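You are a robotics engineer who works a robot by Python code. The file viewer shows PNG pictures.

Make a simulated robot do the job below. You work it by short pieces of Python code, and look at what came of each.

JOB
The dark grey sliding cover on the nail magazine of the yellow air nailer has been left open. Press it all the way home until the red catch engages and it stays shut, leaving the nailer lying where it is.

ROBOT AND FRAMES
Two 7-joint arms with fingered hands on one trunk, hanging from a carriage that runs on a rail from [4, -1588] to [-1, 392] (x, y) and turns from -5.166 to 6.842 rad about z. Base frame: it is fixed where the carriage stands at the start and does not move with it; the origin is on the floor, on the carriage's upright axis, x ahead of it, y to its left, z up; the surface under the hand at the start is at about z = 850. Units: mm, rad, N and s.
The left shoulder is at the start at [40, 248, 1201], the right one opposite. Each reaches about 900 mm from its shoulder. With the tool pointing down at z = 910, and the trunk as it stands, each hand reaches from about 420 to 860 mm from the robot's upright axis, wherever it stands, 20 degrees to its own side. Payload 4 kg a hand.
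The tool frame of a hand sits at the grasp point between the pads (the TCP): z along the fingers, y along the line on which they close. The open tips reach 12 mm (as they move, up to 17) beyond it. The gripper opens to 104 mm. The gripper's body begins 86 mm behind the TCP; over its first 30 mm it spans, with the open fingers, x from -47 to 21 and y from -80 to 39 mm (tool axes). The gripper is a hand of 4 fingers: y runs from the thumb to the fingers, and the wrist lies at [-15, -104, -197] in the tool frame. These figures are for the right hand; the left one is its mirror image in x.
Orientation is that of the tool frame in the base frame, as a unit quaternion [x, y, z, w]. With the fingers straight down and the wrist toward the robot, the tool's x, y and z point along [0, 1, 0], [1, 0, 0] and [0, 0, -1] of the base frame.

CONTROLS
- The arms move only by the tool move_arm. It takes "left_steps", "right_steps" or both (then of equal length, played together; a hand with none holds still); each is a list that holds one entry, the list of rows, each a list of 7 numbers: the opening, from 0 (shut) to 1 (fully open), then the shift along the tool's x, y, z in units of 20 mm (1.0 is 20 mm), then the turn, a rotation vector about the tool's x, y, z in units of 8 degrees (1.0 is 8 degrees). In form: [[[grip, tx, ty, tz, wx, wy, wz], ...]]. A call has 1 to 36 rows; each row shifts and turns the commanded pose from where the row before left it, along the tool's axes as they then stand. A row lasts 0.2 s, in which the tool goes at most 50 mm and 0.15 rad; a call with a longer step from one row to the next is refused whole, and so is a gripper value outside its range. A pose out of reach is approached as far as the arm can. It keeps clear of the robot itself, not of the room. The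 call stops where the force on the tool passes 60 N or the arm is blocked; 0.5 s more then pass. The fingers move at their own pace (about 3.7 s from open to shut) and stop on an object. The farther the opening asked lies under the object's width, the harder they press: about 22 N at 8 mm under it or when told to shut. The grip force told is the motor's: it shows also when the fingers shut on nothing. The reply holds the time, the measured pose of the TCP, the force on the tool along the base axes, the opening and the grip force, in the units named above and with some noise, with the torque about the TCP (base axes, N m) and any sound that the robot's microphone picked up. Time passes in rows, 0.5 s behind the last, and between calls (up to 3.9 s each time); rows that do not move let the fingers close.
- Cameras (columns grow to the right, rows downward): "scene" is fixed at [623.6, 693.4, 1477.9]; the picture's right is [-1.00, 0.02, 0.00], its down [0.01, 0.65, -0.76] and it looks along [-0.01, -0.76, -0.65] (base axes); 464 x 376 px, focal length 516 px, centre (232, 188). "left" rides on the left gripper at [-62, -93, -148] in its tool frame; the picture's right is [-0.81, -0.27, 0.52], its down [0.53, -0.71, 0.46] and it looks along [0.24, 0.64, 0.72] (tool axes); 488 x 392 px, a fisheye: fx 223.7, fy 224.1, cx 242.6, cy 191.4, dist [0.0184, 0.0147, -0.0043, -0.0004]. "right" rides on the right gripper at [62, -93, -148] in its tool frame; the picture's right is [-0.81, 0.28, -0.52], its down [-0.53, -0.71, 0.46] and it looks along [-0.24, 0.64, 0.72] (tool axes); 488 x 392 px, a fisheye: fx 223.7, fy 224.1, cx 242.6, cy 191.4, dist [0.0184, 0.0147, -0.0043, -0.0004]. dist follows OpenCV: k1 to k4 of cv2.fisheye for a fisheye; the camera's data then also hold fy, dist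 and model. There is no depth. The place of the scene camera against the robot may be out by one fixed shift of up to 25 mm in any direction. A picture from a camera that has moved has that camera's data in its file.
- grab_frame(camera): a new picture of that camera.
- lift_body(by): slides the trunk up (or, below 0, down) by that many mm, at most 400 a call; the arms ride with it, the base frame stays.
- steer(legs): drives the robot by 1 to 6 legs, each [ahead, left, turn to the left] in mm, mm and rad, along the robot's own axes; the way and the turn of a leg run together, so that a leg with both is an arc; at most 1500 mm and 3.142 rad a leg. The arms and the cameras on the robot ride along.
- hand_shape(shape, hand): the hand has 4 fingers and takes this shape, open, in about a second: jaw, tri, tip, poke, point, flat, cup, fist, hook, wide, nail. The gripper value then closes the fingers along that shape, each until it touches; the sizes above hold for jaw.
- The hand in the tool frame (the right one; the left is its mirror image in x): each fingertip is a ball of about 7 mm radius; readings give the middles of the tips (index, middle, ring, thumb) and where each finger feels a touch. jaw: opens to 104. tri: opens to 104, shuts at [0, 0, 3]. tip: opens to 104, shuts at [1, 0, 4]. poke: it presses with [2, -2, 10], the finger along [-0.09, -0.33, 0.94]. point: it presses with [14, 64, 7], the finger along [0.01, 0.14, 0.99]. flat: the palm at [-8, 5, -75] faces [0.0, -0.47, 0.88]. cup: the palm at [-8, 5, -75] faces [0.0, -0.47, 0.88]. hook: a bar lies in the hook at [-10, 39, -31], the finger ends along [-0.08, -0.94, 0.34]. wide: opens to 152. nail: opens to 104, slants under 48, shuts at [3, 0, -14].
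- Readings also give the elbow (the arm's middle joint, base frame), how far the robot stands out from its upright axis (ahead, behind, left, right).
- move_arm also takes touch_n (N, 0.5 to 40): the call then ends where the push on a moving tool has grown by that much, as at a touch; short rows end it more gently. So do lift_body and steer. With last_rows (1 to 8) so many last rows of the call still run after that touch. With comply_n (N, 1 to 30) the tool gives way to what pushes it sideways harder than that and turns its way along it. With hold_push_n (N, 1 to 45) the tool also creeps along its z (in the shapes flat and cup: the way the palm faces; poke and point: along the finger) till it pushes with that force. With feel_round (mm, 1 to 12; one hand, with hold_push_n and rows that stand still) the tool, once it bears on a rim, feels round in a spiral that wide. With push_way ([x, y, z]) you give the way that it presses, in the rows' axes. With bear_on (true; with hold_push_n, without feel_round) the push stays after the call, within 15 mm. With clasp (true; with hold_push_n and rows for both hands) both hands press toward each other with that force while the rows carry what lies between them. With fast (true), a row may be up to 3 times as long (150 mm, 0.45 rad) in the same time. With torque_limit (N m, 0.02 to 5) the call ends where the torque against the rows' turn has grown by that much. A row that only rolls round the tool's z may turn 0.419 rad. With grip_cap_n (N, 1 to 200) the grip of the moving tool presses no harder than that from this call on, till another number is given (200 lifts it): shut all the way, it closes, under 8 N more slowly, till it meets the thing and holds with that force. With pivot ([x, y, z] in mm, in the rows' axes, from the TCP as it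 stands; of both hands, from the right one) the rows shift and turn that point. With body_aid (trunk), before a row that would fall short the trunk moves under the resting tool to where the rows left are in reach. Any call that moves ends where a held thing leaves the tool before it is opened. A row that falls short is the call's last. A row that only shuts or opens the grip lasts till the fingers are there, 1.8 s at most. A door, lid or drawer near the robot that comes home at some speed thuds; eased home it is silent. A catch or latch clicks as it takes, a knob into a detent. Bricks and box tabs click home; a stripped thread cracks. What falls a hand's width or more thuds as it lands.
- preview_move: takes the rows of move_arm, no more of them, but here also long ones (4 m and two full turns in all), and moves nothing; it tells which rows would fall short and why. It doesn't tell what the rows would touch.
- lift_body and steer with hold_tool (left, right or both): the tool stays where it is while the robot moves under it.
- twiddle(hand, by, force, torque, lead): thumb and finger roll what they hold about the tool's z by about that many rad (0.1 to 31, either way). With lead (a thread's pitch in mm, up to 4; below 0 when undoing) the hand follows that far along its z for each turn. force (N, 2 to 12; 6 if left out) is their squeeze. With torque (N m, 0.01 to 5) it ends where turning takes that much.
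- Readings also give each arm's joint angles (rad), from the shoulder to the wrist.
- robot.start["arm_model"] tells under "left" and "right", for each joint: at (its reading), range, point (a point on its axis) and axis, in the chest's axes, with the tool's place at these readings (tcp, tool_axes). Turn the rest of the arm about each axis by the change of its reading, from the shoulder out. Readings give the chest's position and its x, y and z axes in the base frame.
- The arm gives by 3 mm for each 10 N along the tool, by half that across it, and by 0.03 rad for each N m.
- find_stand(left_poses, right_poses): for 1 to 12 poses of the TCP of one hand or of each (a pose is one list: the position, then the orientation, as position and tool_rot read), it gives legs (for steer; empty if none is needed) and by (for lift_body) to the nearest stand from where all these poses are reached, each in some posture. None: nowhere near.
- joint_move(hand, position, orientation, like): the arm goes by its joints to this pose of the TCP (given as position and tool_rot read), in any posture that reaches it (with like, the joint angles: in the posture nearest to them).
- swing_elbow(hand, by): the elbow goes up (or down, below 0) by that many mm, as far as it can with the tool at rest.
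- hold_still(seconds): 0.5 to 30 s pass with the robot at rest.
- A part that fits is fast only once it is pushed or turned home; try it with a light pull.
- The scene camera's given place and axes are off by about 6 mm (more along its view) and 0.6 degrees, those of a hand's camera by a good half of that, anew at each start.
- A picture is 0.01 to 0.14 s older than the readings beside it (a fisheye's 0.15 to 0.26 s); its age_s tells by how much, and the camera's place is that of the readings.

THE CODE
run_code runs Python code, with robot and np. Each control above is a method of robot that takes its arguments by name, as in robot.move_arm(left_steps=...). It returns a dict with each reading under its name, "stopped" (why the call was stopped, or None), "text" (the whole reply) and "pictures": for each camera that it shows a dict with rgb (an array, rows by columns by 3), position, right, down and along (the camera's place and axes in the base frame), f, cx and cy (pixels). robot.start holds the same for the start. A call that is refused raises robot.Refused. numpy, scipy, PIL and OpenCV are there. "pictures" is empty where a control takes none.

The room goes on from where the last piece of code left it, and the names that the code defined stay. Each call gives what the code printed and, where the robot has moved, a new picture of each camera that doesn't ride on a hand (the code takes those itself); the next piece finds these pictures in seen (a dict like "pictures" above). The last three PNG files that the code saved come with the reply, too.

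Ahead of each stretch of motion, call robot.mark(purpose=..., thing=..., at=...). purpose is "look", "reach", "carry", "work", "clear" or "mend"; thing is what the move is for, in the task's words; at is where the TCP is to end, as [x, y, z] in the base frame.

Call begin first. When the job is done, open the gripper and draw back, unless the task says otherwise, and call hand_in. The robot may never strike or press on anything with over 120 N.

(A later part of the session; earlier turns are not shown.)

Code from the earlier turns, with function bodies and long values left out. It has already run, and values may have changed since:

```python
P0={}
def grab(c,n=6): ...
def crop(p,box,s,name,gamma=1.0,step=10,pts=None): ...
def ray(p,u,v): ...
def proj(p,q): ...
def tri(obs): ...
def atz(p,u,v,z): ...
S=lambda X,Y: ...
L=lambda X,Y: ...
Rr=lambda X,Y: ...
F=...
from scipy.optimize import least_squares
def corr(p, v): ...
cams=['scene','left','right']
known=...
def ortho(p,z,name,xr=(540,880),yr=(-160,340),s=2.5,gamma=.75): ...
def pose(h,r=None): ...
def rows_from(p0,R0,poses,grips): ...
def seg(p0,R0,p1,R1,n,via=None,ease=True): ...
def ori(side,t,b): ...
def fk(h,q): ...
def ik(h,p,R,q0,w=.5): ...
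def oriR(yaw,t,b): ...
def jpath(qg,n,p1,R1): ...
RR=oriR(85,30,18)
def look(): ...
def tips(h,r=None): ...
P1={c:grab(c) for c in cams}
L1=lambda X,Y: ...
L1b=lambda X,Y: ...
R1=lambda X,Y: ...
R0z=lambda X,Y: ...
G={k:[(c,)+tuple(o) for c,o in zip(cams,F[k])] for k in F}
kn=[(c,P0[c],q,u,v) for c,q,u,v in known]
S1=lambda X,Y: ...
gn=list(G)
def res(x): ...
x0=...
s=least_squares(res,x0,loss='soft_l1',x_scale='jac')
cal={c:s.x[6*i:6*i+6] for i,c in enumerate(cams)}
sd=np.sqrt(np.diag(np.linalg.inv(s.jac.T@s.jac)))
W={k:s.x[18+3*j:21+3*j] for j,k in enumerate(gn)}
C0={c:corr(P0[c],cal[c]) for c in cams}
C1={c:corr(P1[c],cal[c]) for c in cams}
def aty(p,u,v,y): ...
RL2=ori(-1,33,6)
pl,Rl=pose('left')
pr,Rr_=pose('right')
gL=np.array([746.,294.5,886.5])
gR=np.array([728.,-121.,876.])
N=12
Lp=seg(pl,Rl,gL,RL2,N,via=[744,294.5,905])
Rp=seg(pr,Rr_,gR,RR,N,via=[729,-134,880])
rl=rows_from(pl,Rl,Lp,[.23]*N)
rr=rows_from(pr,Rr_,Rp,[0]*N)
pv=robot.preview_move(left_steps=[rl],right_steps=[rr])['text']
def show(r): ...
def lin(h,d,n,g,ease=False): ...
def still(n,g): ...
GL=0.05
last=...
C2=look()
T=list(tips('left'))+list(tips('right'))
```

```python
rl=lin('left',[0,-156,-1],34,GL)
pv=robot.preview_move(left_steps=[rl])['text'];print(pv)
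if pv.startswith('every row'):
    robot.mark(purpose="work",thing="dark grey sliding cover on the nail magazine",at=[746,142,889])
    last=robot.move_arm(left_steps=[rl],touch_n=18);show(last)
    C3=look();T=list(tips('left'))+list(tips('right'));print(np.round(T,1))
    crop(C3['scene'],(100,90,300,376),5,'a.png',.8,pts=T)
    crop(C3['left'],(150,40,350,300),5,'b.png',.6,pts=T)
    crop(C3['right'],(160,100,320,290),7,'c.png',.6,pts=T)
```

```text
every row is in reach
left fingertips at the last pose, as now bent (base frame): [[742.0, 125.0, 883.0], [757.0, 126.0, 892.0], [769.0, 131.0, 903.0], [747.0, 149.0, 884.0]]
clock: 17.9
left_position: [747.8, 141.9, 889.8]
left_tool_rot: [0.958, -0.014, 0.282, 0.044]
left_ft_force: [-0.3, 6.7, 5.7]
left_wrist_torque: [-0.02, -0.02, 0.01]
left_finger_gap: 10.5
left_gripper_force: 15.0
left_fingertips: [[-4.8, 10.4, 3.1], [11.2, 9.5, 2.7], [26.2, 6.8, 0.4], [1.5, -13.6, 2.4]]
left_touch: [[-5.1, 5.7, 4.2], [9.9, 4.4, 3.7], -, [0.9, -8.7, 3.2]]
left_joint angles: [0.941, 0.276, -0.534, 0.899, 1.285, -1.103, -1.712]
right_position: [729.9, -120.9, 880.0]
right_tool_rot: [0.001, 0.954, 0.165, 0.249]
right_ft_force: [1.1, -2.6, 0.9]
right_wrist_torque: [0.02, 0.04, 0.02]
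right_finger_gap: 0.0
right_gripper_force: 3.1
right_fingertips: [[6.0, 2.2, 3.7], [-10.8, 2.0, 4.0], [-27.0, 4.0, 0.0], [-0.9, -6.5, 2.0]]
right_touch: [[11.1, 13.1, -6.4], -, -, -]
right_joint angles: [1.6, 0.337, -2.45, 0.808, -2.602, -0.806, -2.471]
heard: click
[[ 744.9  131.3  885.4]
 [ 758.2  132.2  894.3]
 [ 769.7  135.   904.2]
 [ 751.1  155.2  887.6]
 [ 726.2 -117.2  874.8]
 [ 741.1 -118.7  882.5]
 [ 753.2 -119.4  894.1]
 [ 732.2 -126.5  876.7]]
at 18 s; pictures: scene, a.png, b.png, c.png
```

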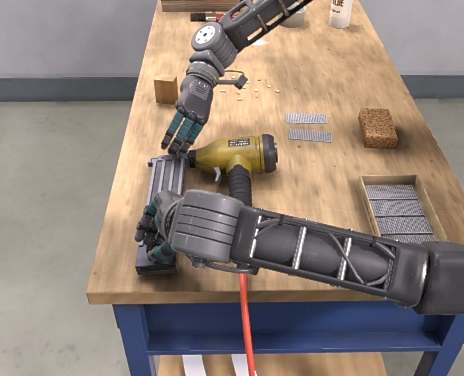

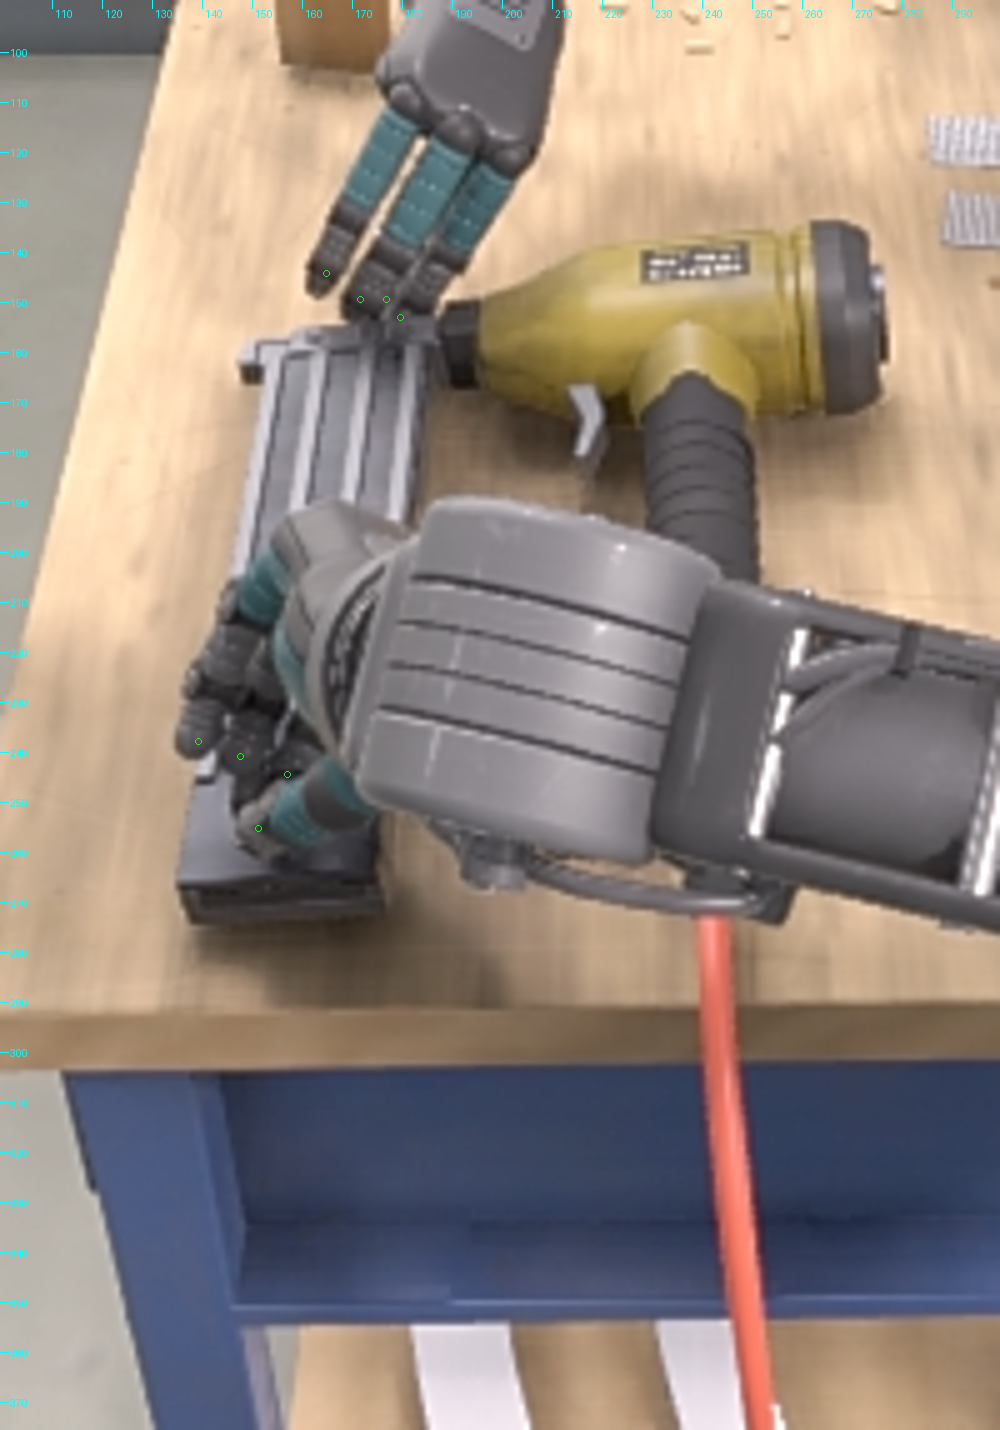

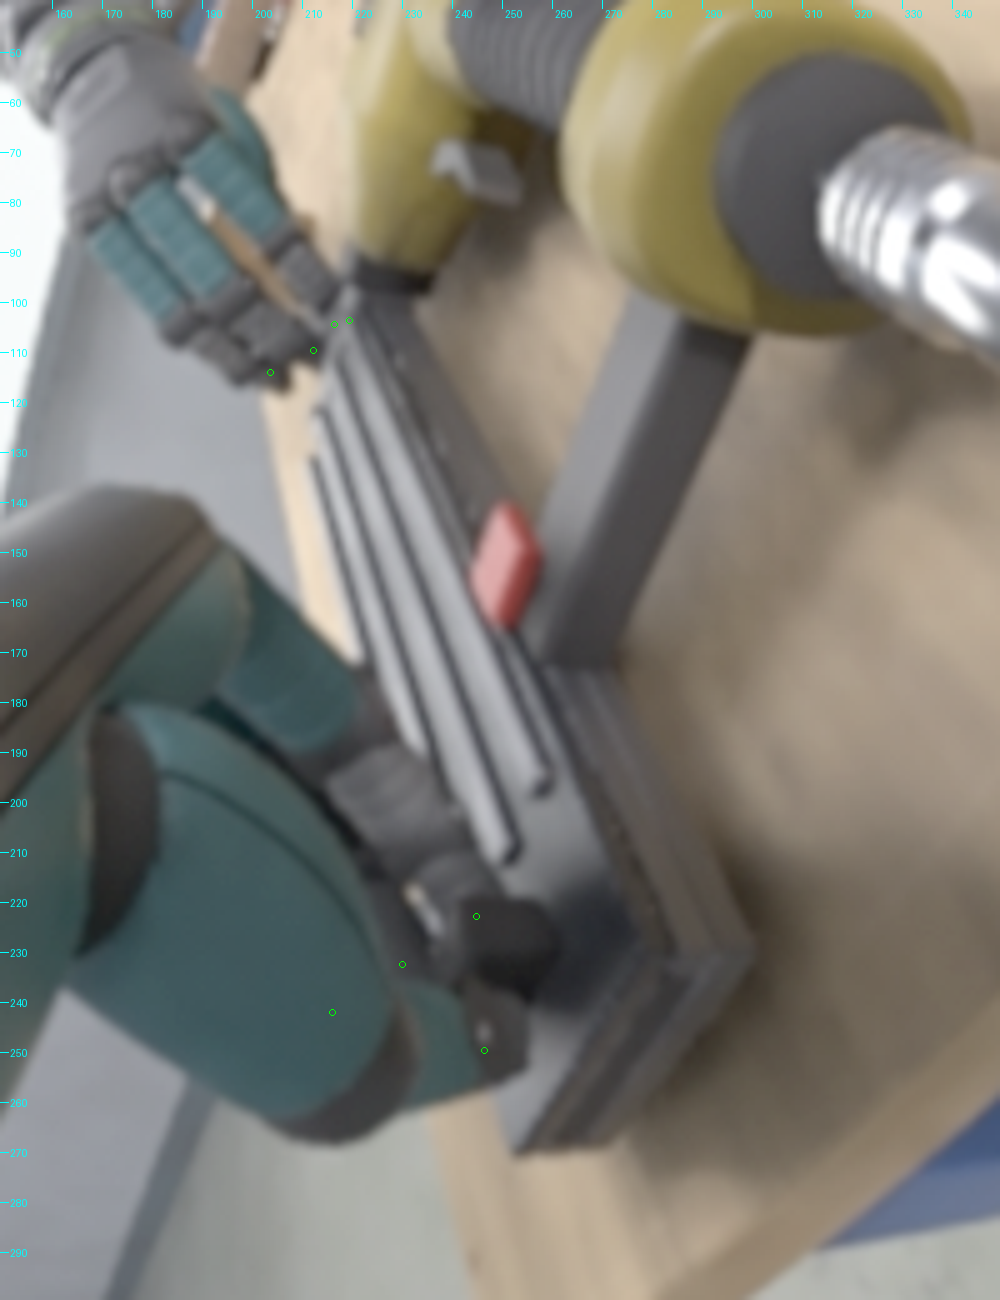

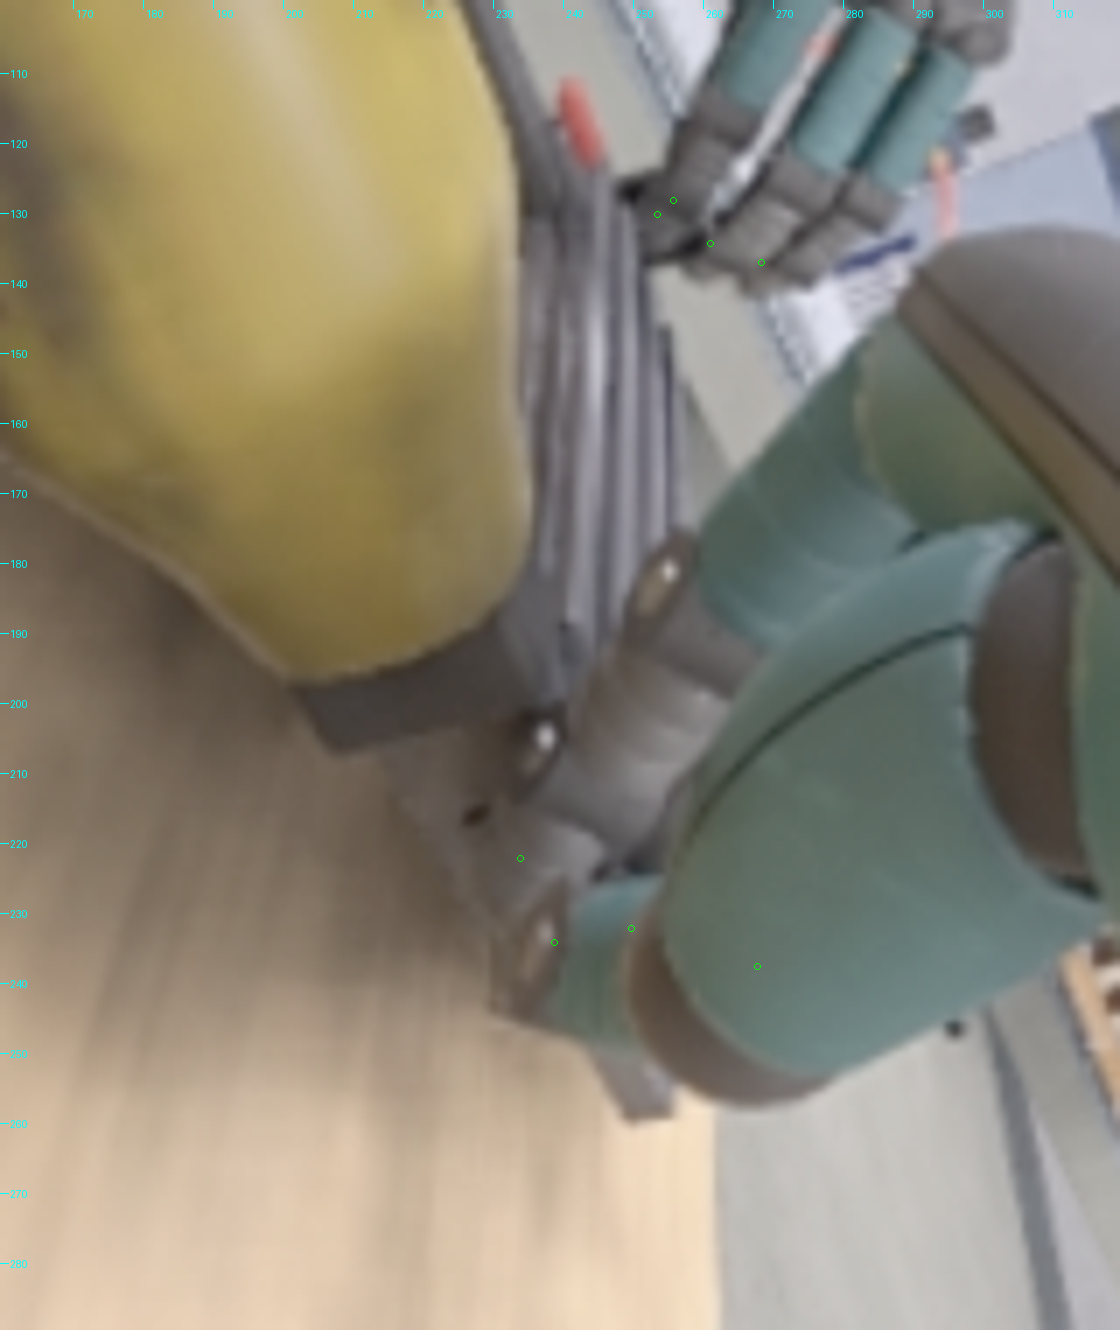

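```python
robot.mark(purpose="work",thing="dark grey sliding cover: light pull to check the red catch",at=[747.5,147,890])
last=robot.move_arm(left_steps=[lin('left',[0,7,0.7],5,GL)+still(2,GL)],touch_n=13);show(last)
C4=look()
crop(C3['scene'],(125,125,285,290),7,'a.png',.7)
crop(C4['scene'],(125,125,285,290),7,'b.png',.7)
crop(C4['left'],(150,40,350,300),5,'c.png',.6)
```

```text
clock: 19.5
left_position: [748.1, 142.3, 891.3]
left_tool_rot: [0.958, -0.015, 0.282, 0.048]
left_ft_force: [-0.3, 1.5, 6.0]
left_mean force: [-1.58, 1.02, 7.5]
left_wrist_torque: [-0.06, -0.02, 0.04]
left_finger_gap: 10.5
left_gripper_force: 14.7
left_fingertips: [[-5.7, 10.8, 3.2], [10.1, 11.5, 4.4], [26.2, 6.8, 0.4], [0.4, -13.1, 1.9]]
left_touch: [[-7.1, 8.0, 5.8], [9.0, 5.6, 3.7], -, [-0.5, -8.2, 3.5]]
left_joint angles: [0.942, 0.278, -0.527, 0.89, 1.293, -1.108, -1.724]
right_position: [731.2, -120.7, 878.8]
right_tool_rot: [0.001, 0.954, 0.163, 0.25]
right_ft_force: [-0.1, -0.3, 0.7]
right_mean force: [0.34, 0.17, 0.71]
right_wrist_torque: [0.05, 0.03, -0.01]
right_finger_gap: 0.0
right_gripper_force: 3.0
right_fingertips: [[6.7, 2.9, 3.0], [-10.8, 2.0, 4.0], [-27.0, 4.0, 0.0], [-0.7, -6.9, 2.7]]
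right_touch: [[13.1, 14.2, -10.5], -, -, -]
right_joint angles: [1.6, 0.335, -2.45, 0.808, -2.602, -0.805, -2.471]
at 20 s; pictures: scene, a.png, b.png, c.png
```

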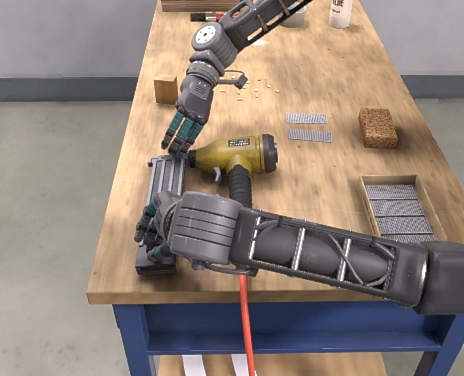

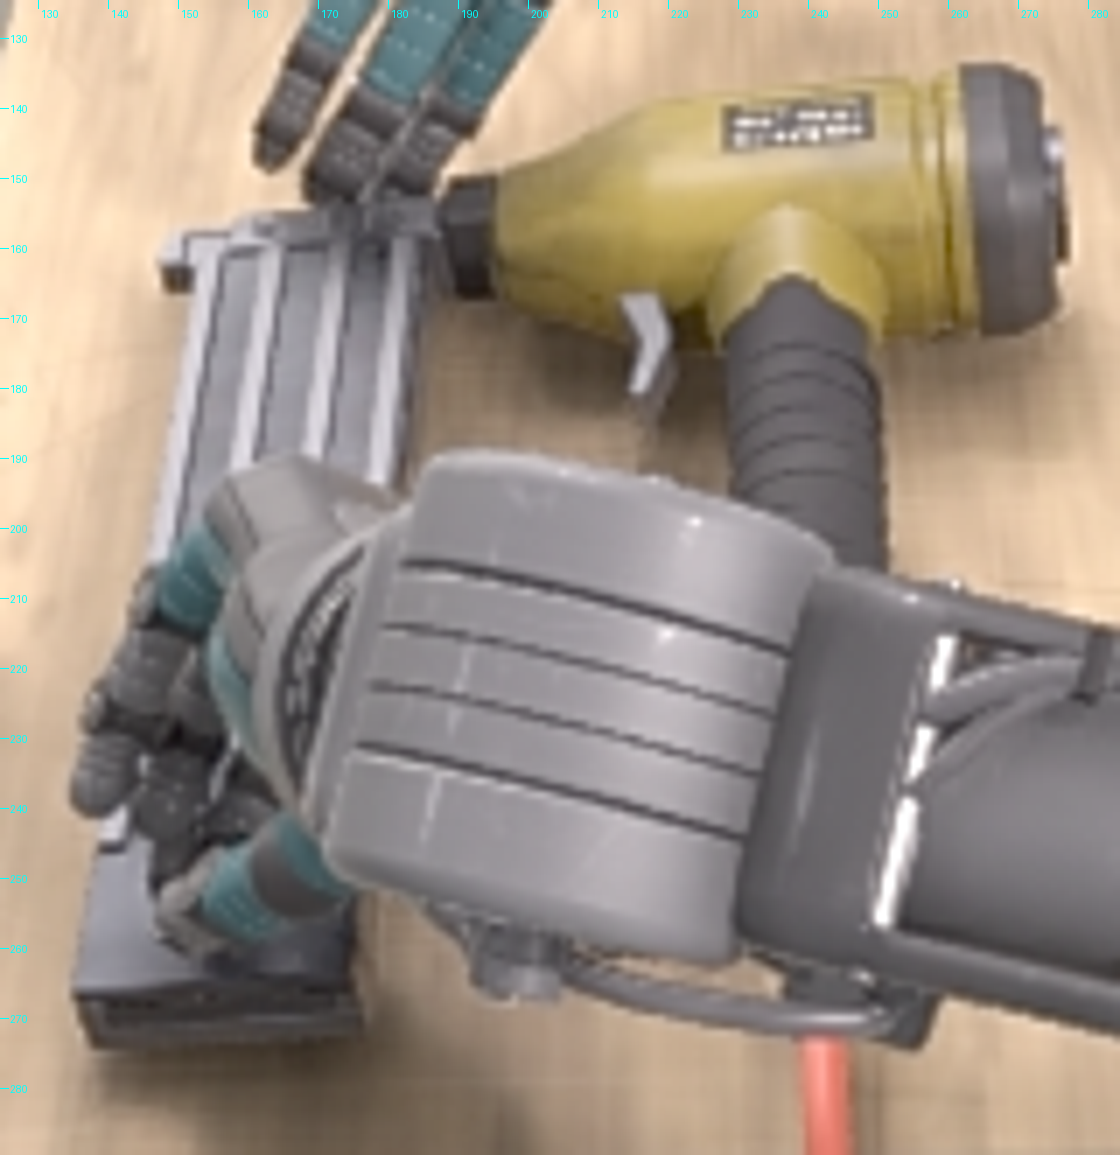

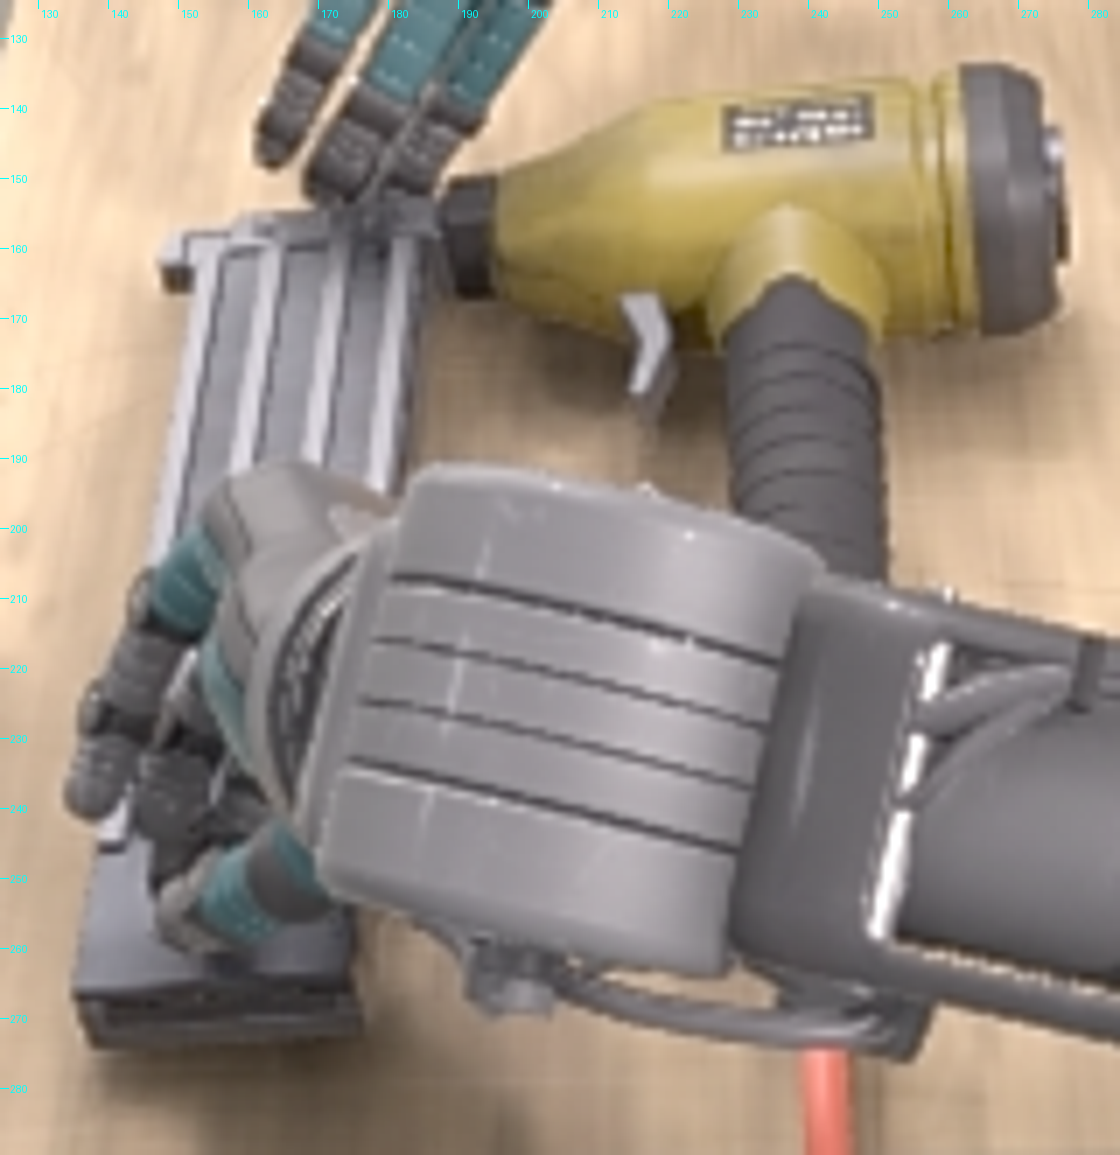

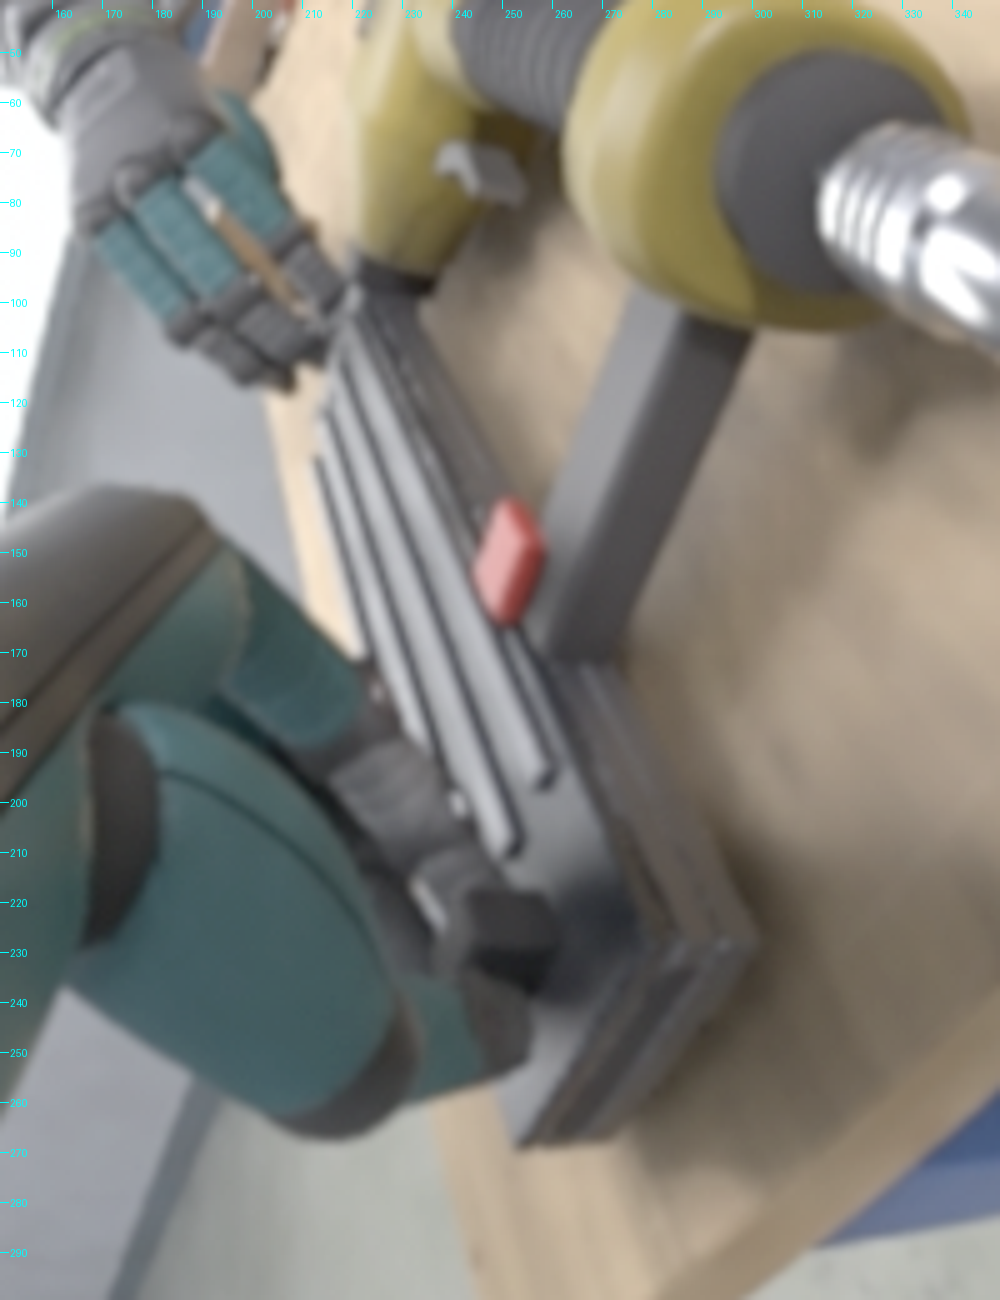

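```python
last=robot.move_arm(left_steps=[lin('left',[-0.7,7,1.2],6,GL)+still(2,GL)],touch_n=8);show(last)
C5=look()
crop(C5['scene'],(125,125,285,290),7,'b.png',.7)
crop(C5['left'],(150,40,350,300),5,'c.png',.6)
```

```text
clock: 21.5
left_position: [745.8, 147.7, 891.1]
left_tool_rot: [0.958, -0.016, 0.282, 0.049]
left_ft_force: [-1.4, -1.2, 4.3]
left_mean force: [-0.04, -2.06, 3.63]
left_wrist_torque: [-0.05, -0.02, -0.01]
left_finger_gap: 10.4
left_gripper_force: 14.7
left_fingertips: [[-5.5, 11.1, 3.9], [10.5, 11.0, 3.6], [26.2, 6.8, 0.4], [0.4, -12.1, 2.1]]
left_touch: [[-5.6, 7.7, 4.9], [10.2, 5.6, 4.8], -, [-0.5, -6.8, 3.3]]
left_joint angles: [0.937, 0.288, -0.524, 0.902, 1.299, -1.117, -1.726]
right_position: [731.2, -121.1, 878.8]
right_tool_rot: [0.001, 0.954, 0.163, 0.25]
right_ft_force: [1.7, 0.4, 1.7]
right_mean force: [0.69, 0.29, -0.01]
right_wrist_torque: [-0.01, 0.07, -0.01]
right_finger_gap: 0.0
right_gripper_force: 3.1
right_fingertips: [[6.6, 3.4, 4.3], [-10.8, 2.0, 4.0], [-27.0, 4.0, 0.0], [0.2, -6.5, 1.5]]
right_touch: [[13.9, 13.7, -13.1], -, -, -]
right_joint angles: [1.6, 0.335, -2.449, 0.808, -2.602, -0.805, -2.471]
at 22 s; pictures: scene, b.png, c.png
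```

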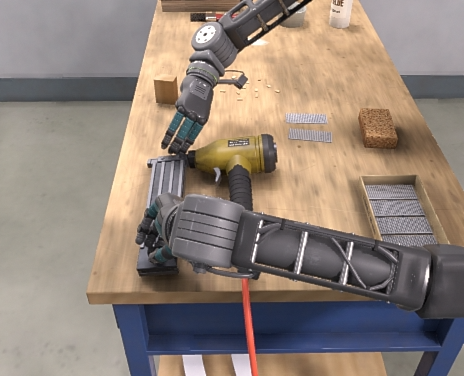

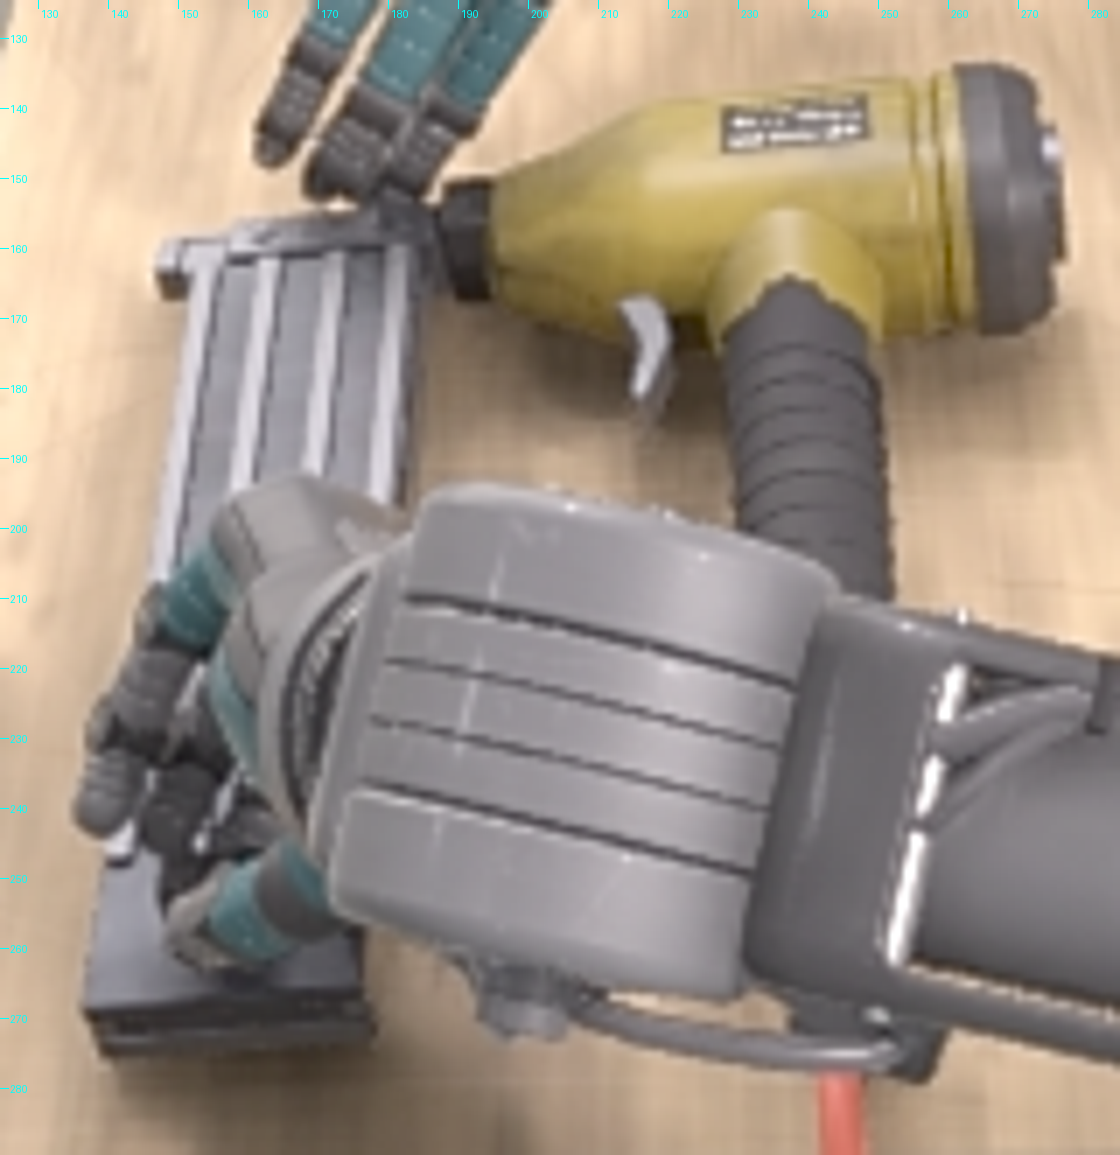

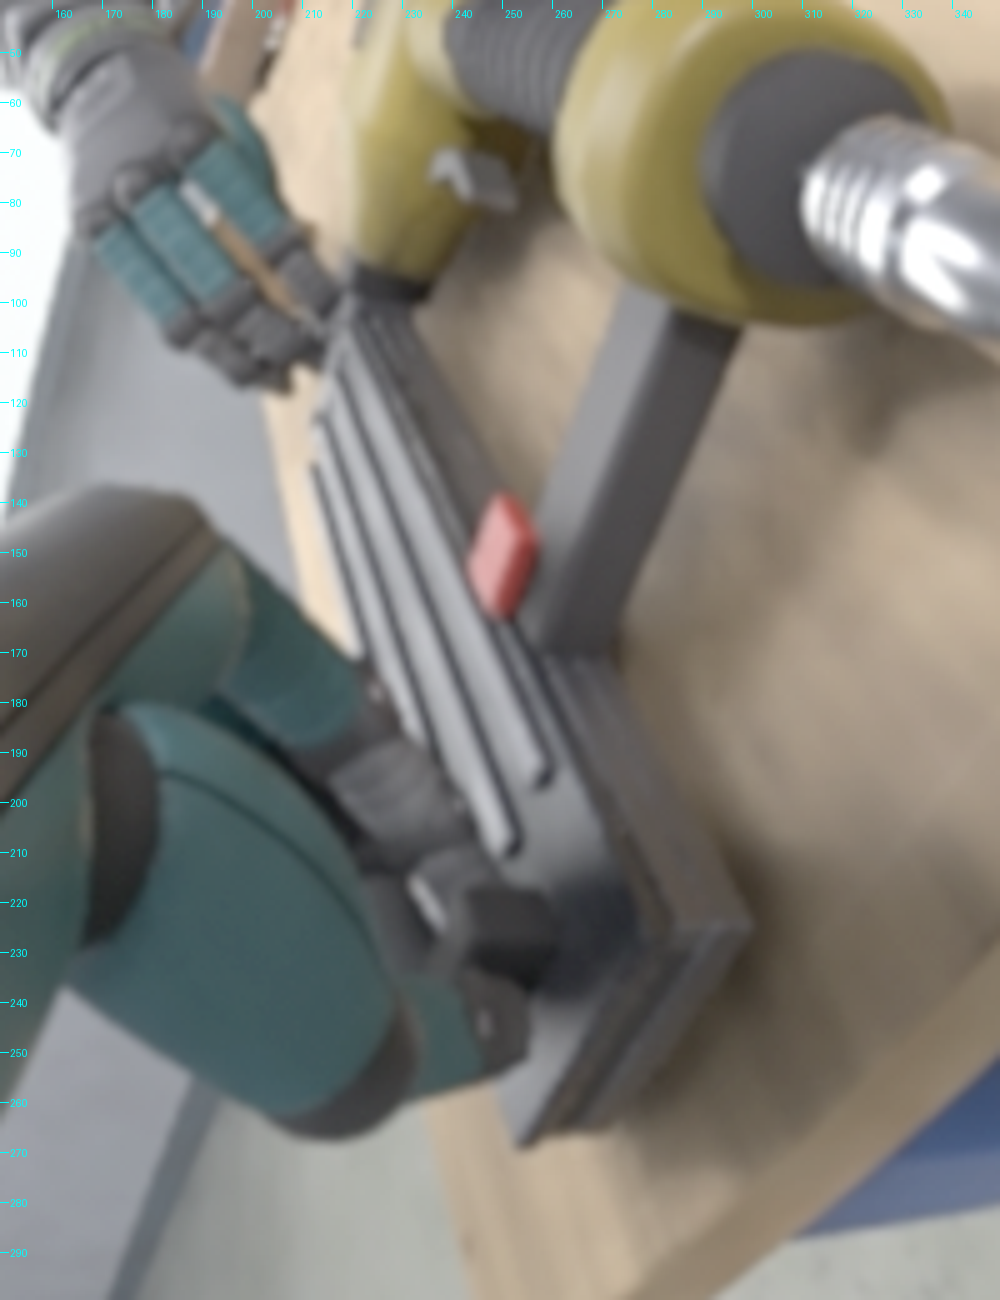

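```python
robot.mark(purpose="work",thing="dark grey sliding cover: light pull to check the red catch",at=[746.5,152,891])
last=robot.move_arm(left_steps=[lin('left',[0.8,5.5,0.3],4,GL)+still(2,GL)],touch_n=8);show(last)
C6=look()
crop(C6['scene'],(125,125,285,290),7,'b.png',.7)
crop(C6['left'],(150,40,350,300),5,'c.png',.6)
```

```text
clock: 22.9
left_position: [747.3, 149.2, 891.1]
left_tool_rot: [0.958, -0.018, 0.281, 0.051]
left_ft_force: [-0.8, -6.7, 4.9]
left_mean force: [-1.71, -5.96, 4.71]
left_wrist_torque: [-0.12, -0.06, -0.02]
left_finger_gap: 11.0
left_gripper_force: 16.6
left_fingertips: [[-6.2, 11.8, 4.3], [11.4, 11.8, 3.9], [26.2, 6.8, 0.4], [-1.8, -12.0, 1.7]]
left_touch: [[-7.4, 9.1, 5.9], [9.6, 6.8, 5.3], -, [-0.1, -6.3, 2.3]]
left_joint angles: [0.942, 0.29, -0.518, 0.887, 1.307, -1.124, -1.744]
right_position: [730.1, -123.0, 878.3]
right_tool_rot: [0.001, 0.955, 0.163, 0.25]
right_ft_force: [-0.1, 0.7, -0.4]
right_mean force: [0.32, -0.23, 0.19]
right_wrist_torque: [-0.02, -0.04, 0.02]
right_finger_gap: 0.0
right_gripper_force: 2.9
right_fingertips: [[6.6, 3.4, 4.3], [-10.8, 2.0, 4.0], [-27.0, 4.0, 0.0], [0.2, -6.5, 1.5]]
right_joint angles: [1.6, 0.335, -2.449, 0.81, -2.602, -0.805, -2.471]
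at 23 s; pictures: scene, b.png, c.png
```

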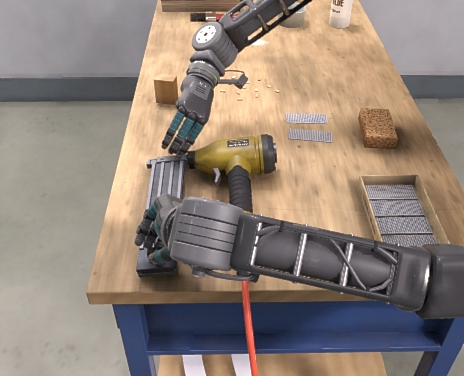

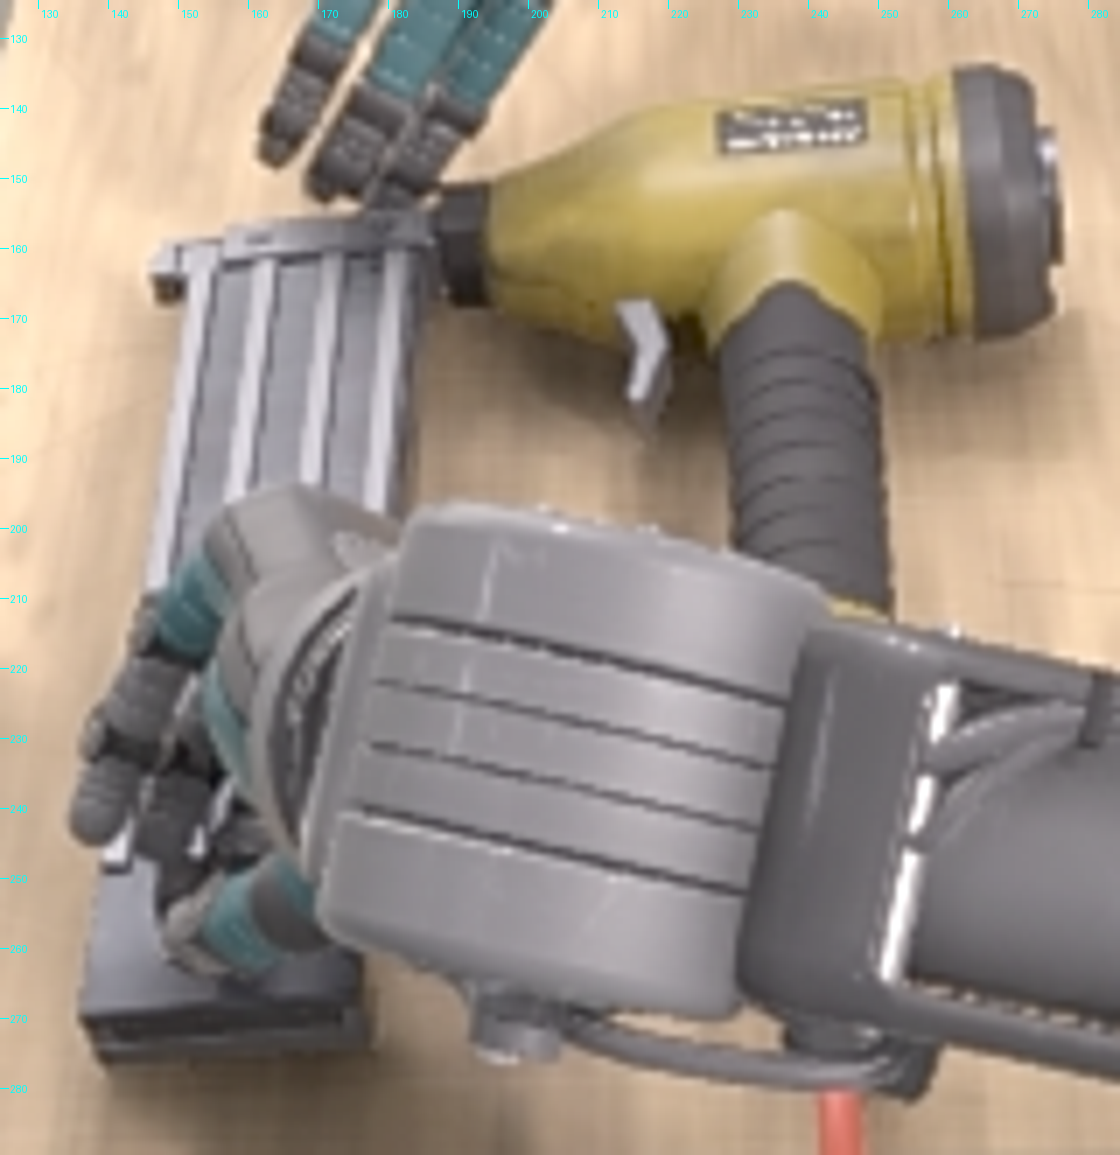

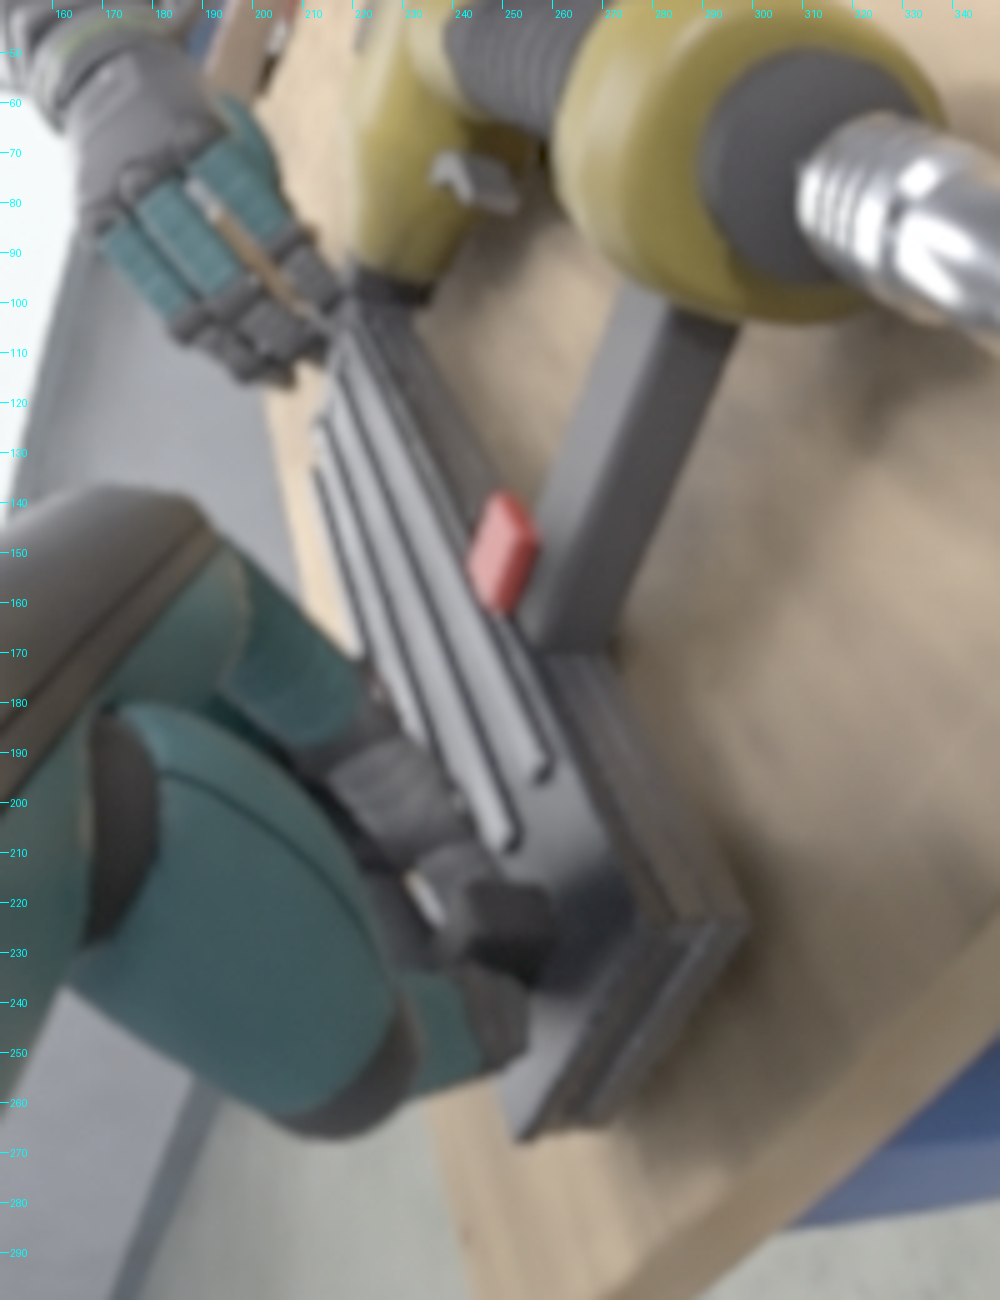

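```python
robot.mark(purpose="work",thing="dark grey sliding cover on the nail magazine",at=[747,144,891])
last=robot.move_arm(left_steps=[lin('left',[0,-15,0],5,GL)+still(2,GL)],touch_n=18);show(last)
C7=look()
crop(C7['scene'],(125,125,285,290),7,'b.png',.7)
crop(C7['left'],(150,40,350,300),5,'c.png',.6)
```

```text
clock: 24.8
left_position: [747.4, 145.0, 890.9]
left_tool_rot: [0.958, -0.016, 0.282, 0.045]
left_ft_force: [-0.6, 5.5, 5.0]
left_mean force: [-1.35, 6.17, 4.62]
left_wrist_torque: [0.04, 0.0, 0.0]
left_finger_gap: 10.4
left_gripper_force: 13.1
left_fingertips: [[-5.8, 9.9, 3.1], [10.3, 9.9, 2.6], [26.2, 6.8, 0.4], [-0.8, -13.3, 3.4]]
left_touch: [[-6.7, 6.2, 5.2], [8.3, 4.4, 3.7], -, [0.0, -8.6, 3.2]]
left_joint angles: [0.941, 0.279, -0.527, 0.901, 1.285, -1.11, -1.716]
right_position: [730.7, -121.1, 878.5]
right_tool_rot: [0.001, 0.955, 0.164, 0.248]
right_ft_force: [1.2, -0.6, 0.9]
right_mean force: [1.35, -2.06, 1.27]
right_wrist_torque: [0.03, 0.01, 0.04]
right_finger_gap: 0.0
right_gripper_force: 2.9
right_fingertips: [[5.5, 2.6, 3.9], [-10.8, 2.0, 4.0], [-27.0, 4.0, 0.0], [-0.8, -6.7, 2.6]]
right_touch: [[13.9, 13.2, -13.7], -, -, -]
right_joint angles: [1.6, 0.335, -2.45, 0.806, -2.602, -0.808, -2.47]
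at 25 s; pictures: scene, b.png, c.png
```

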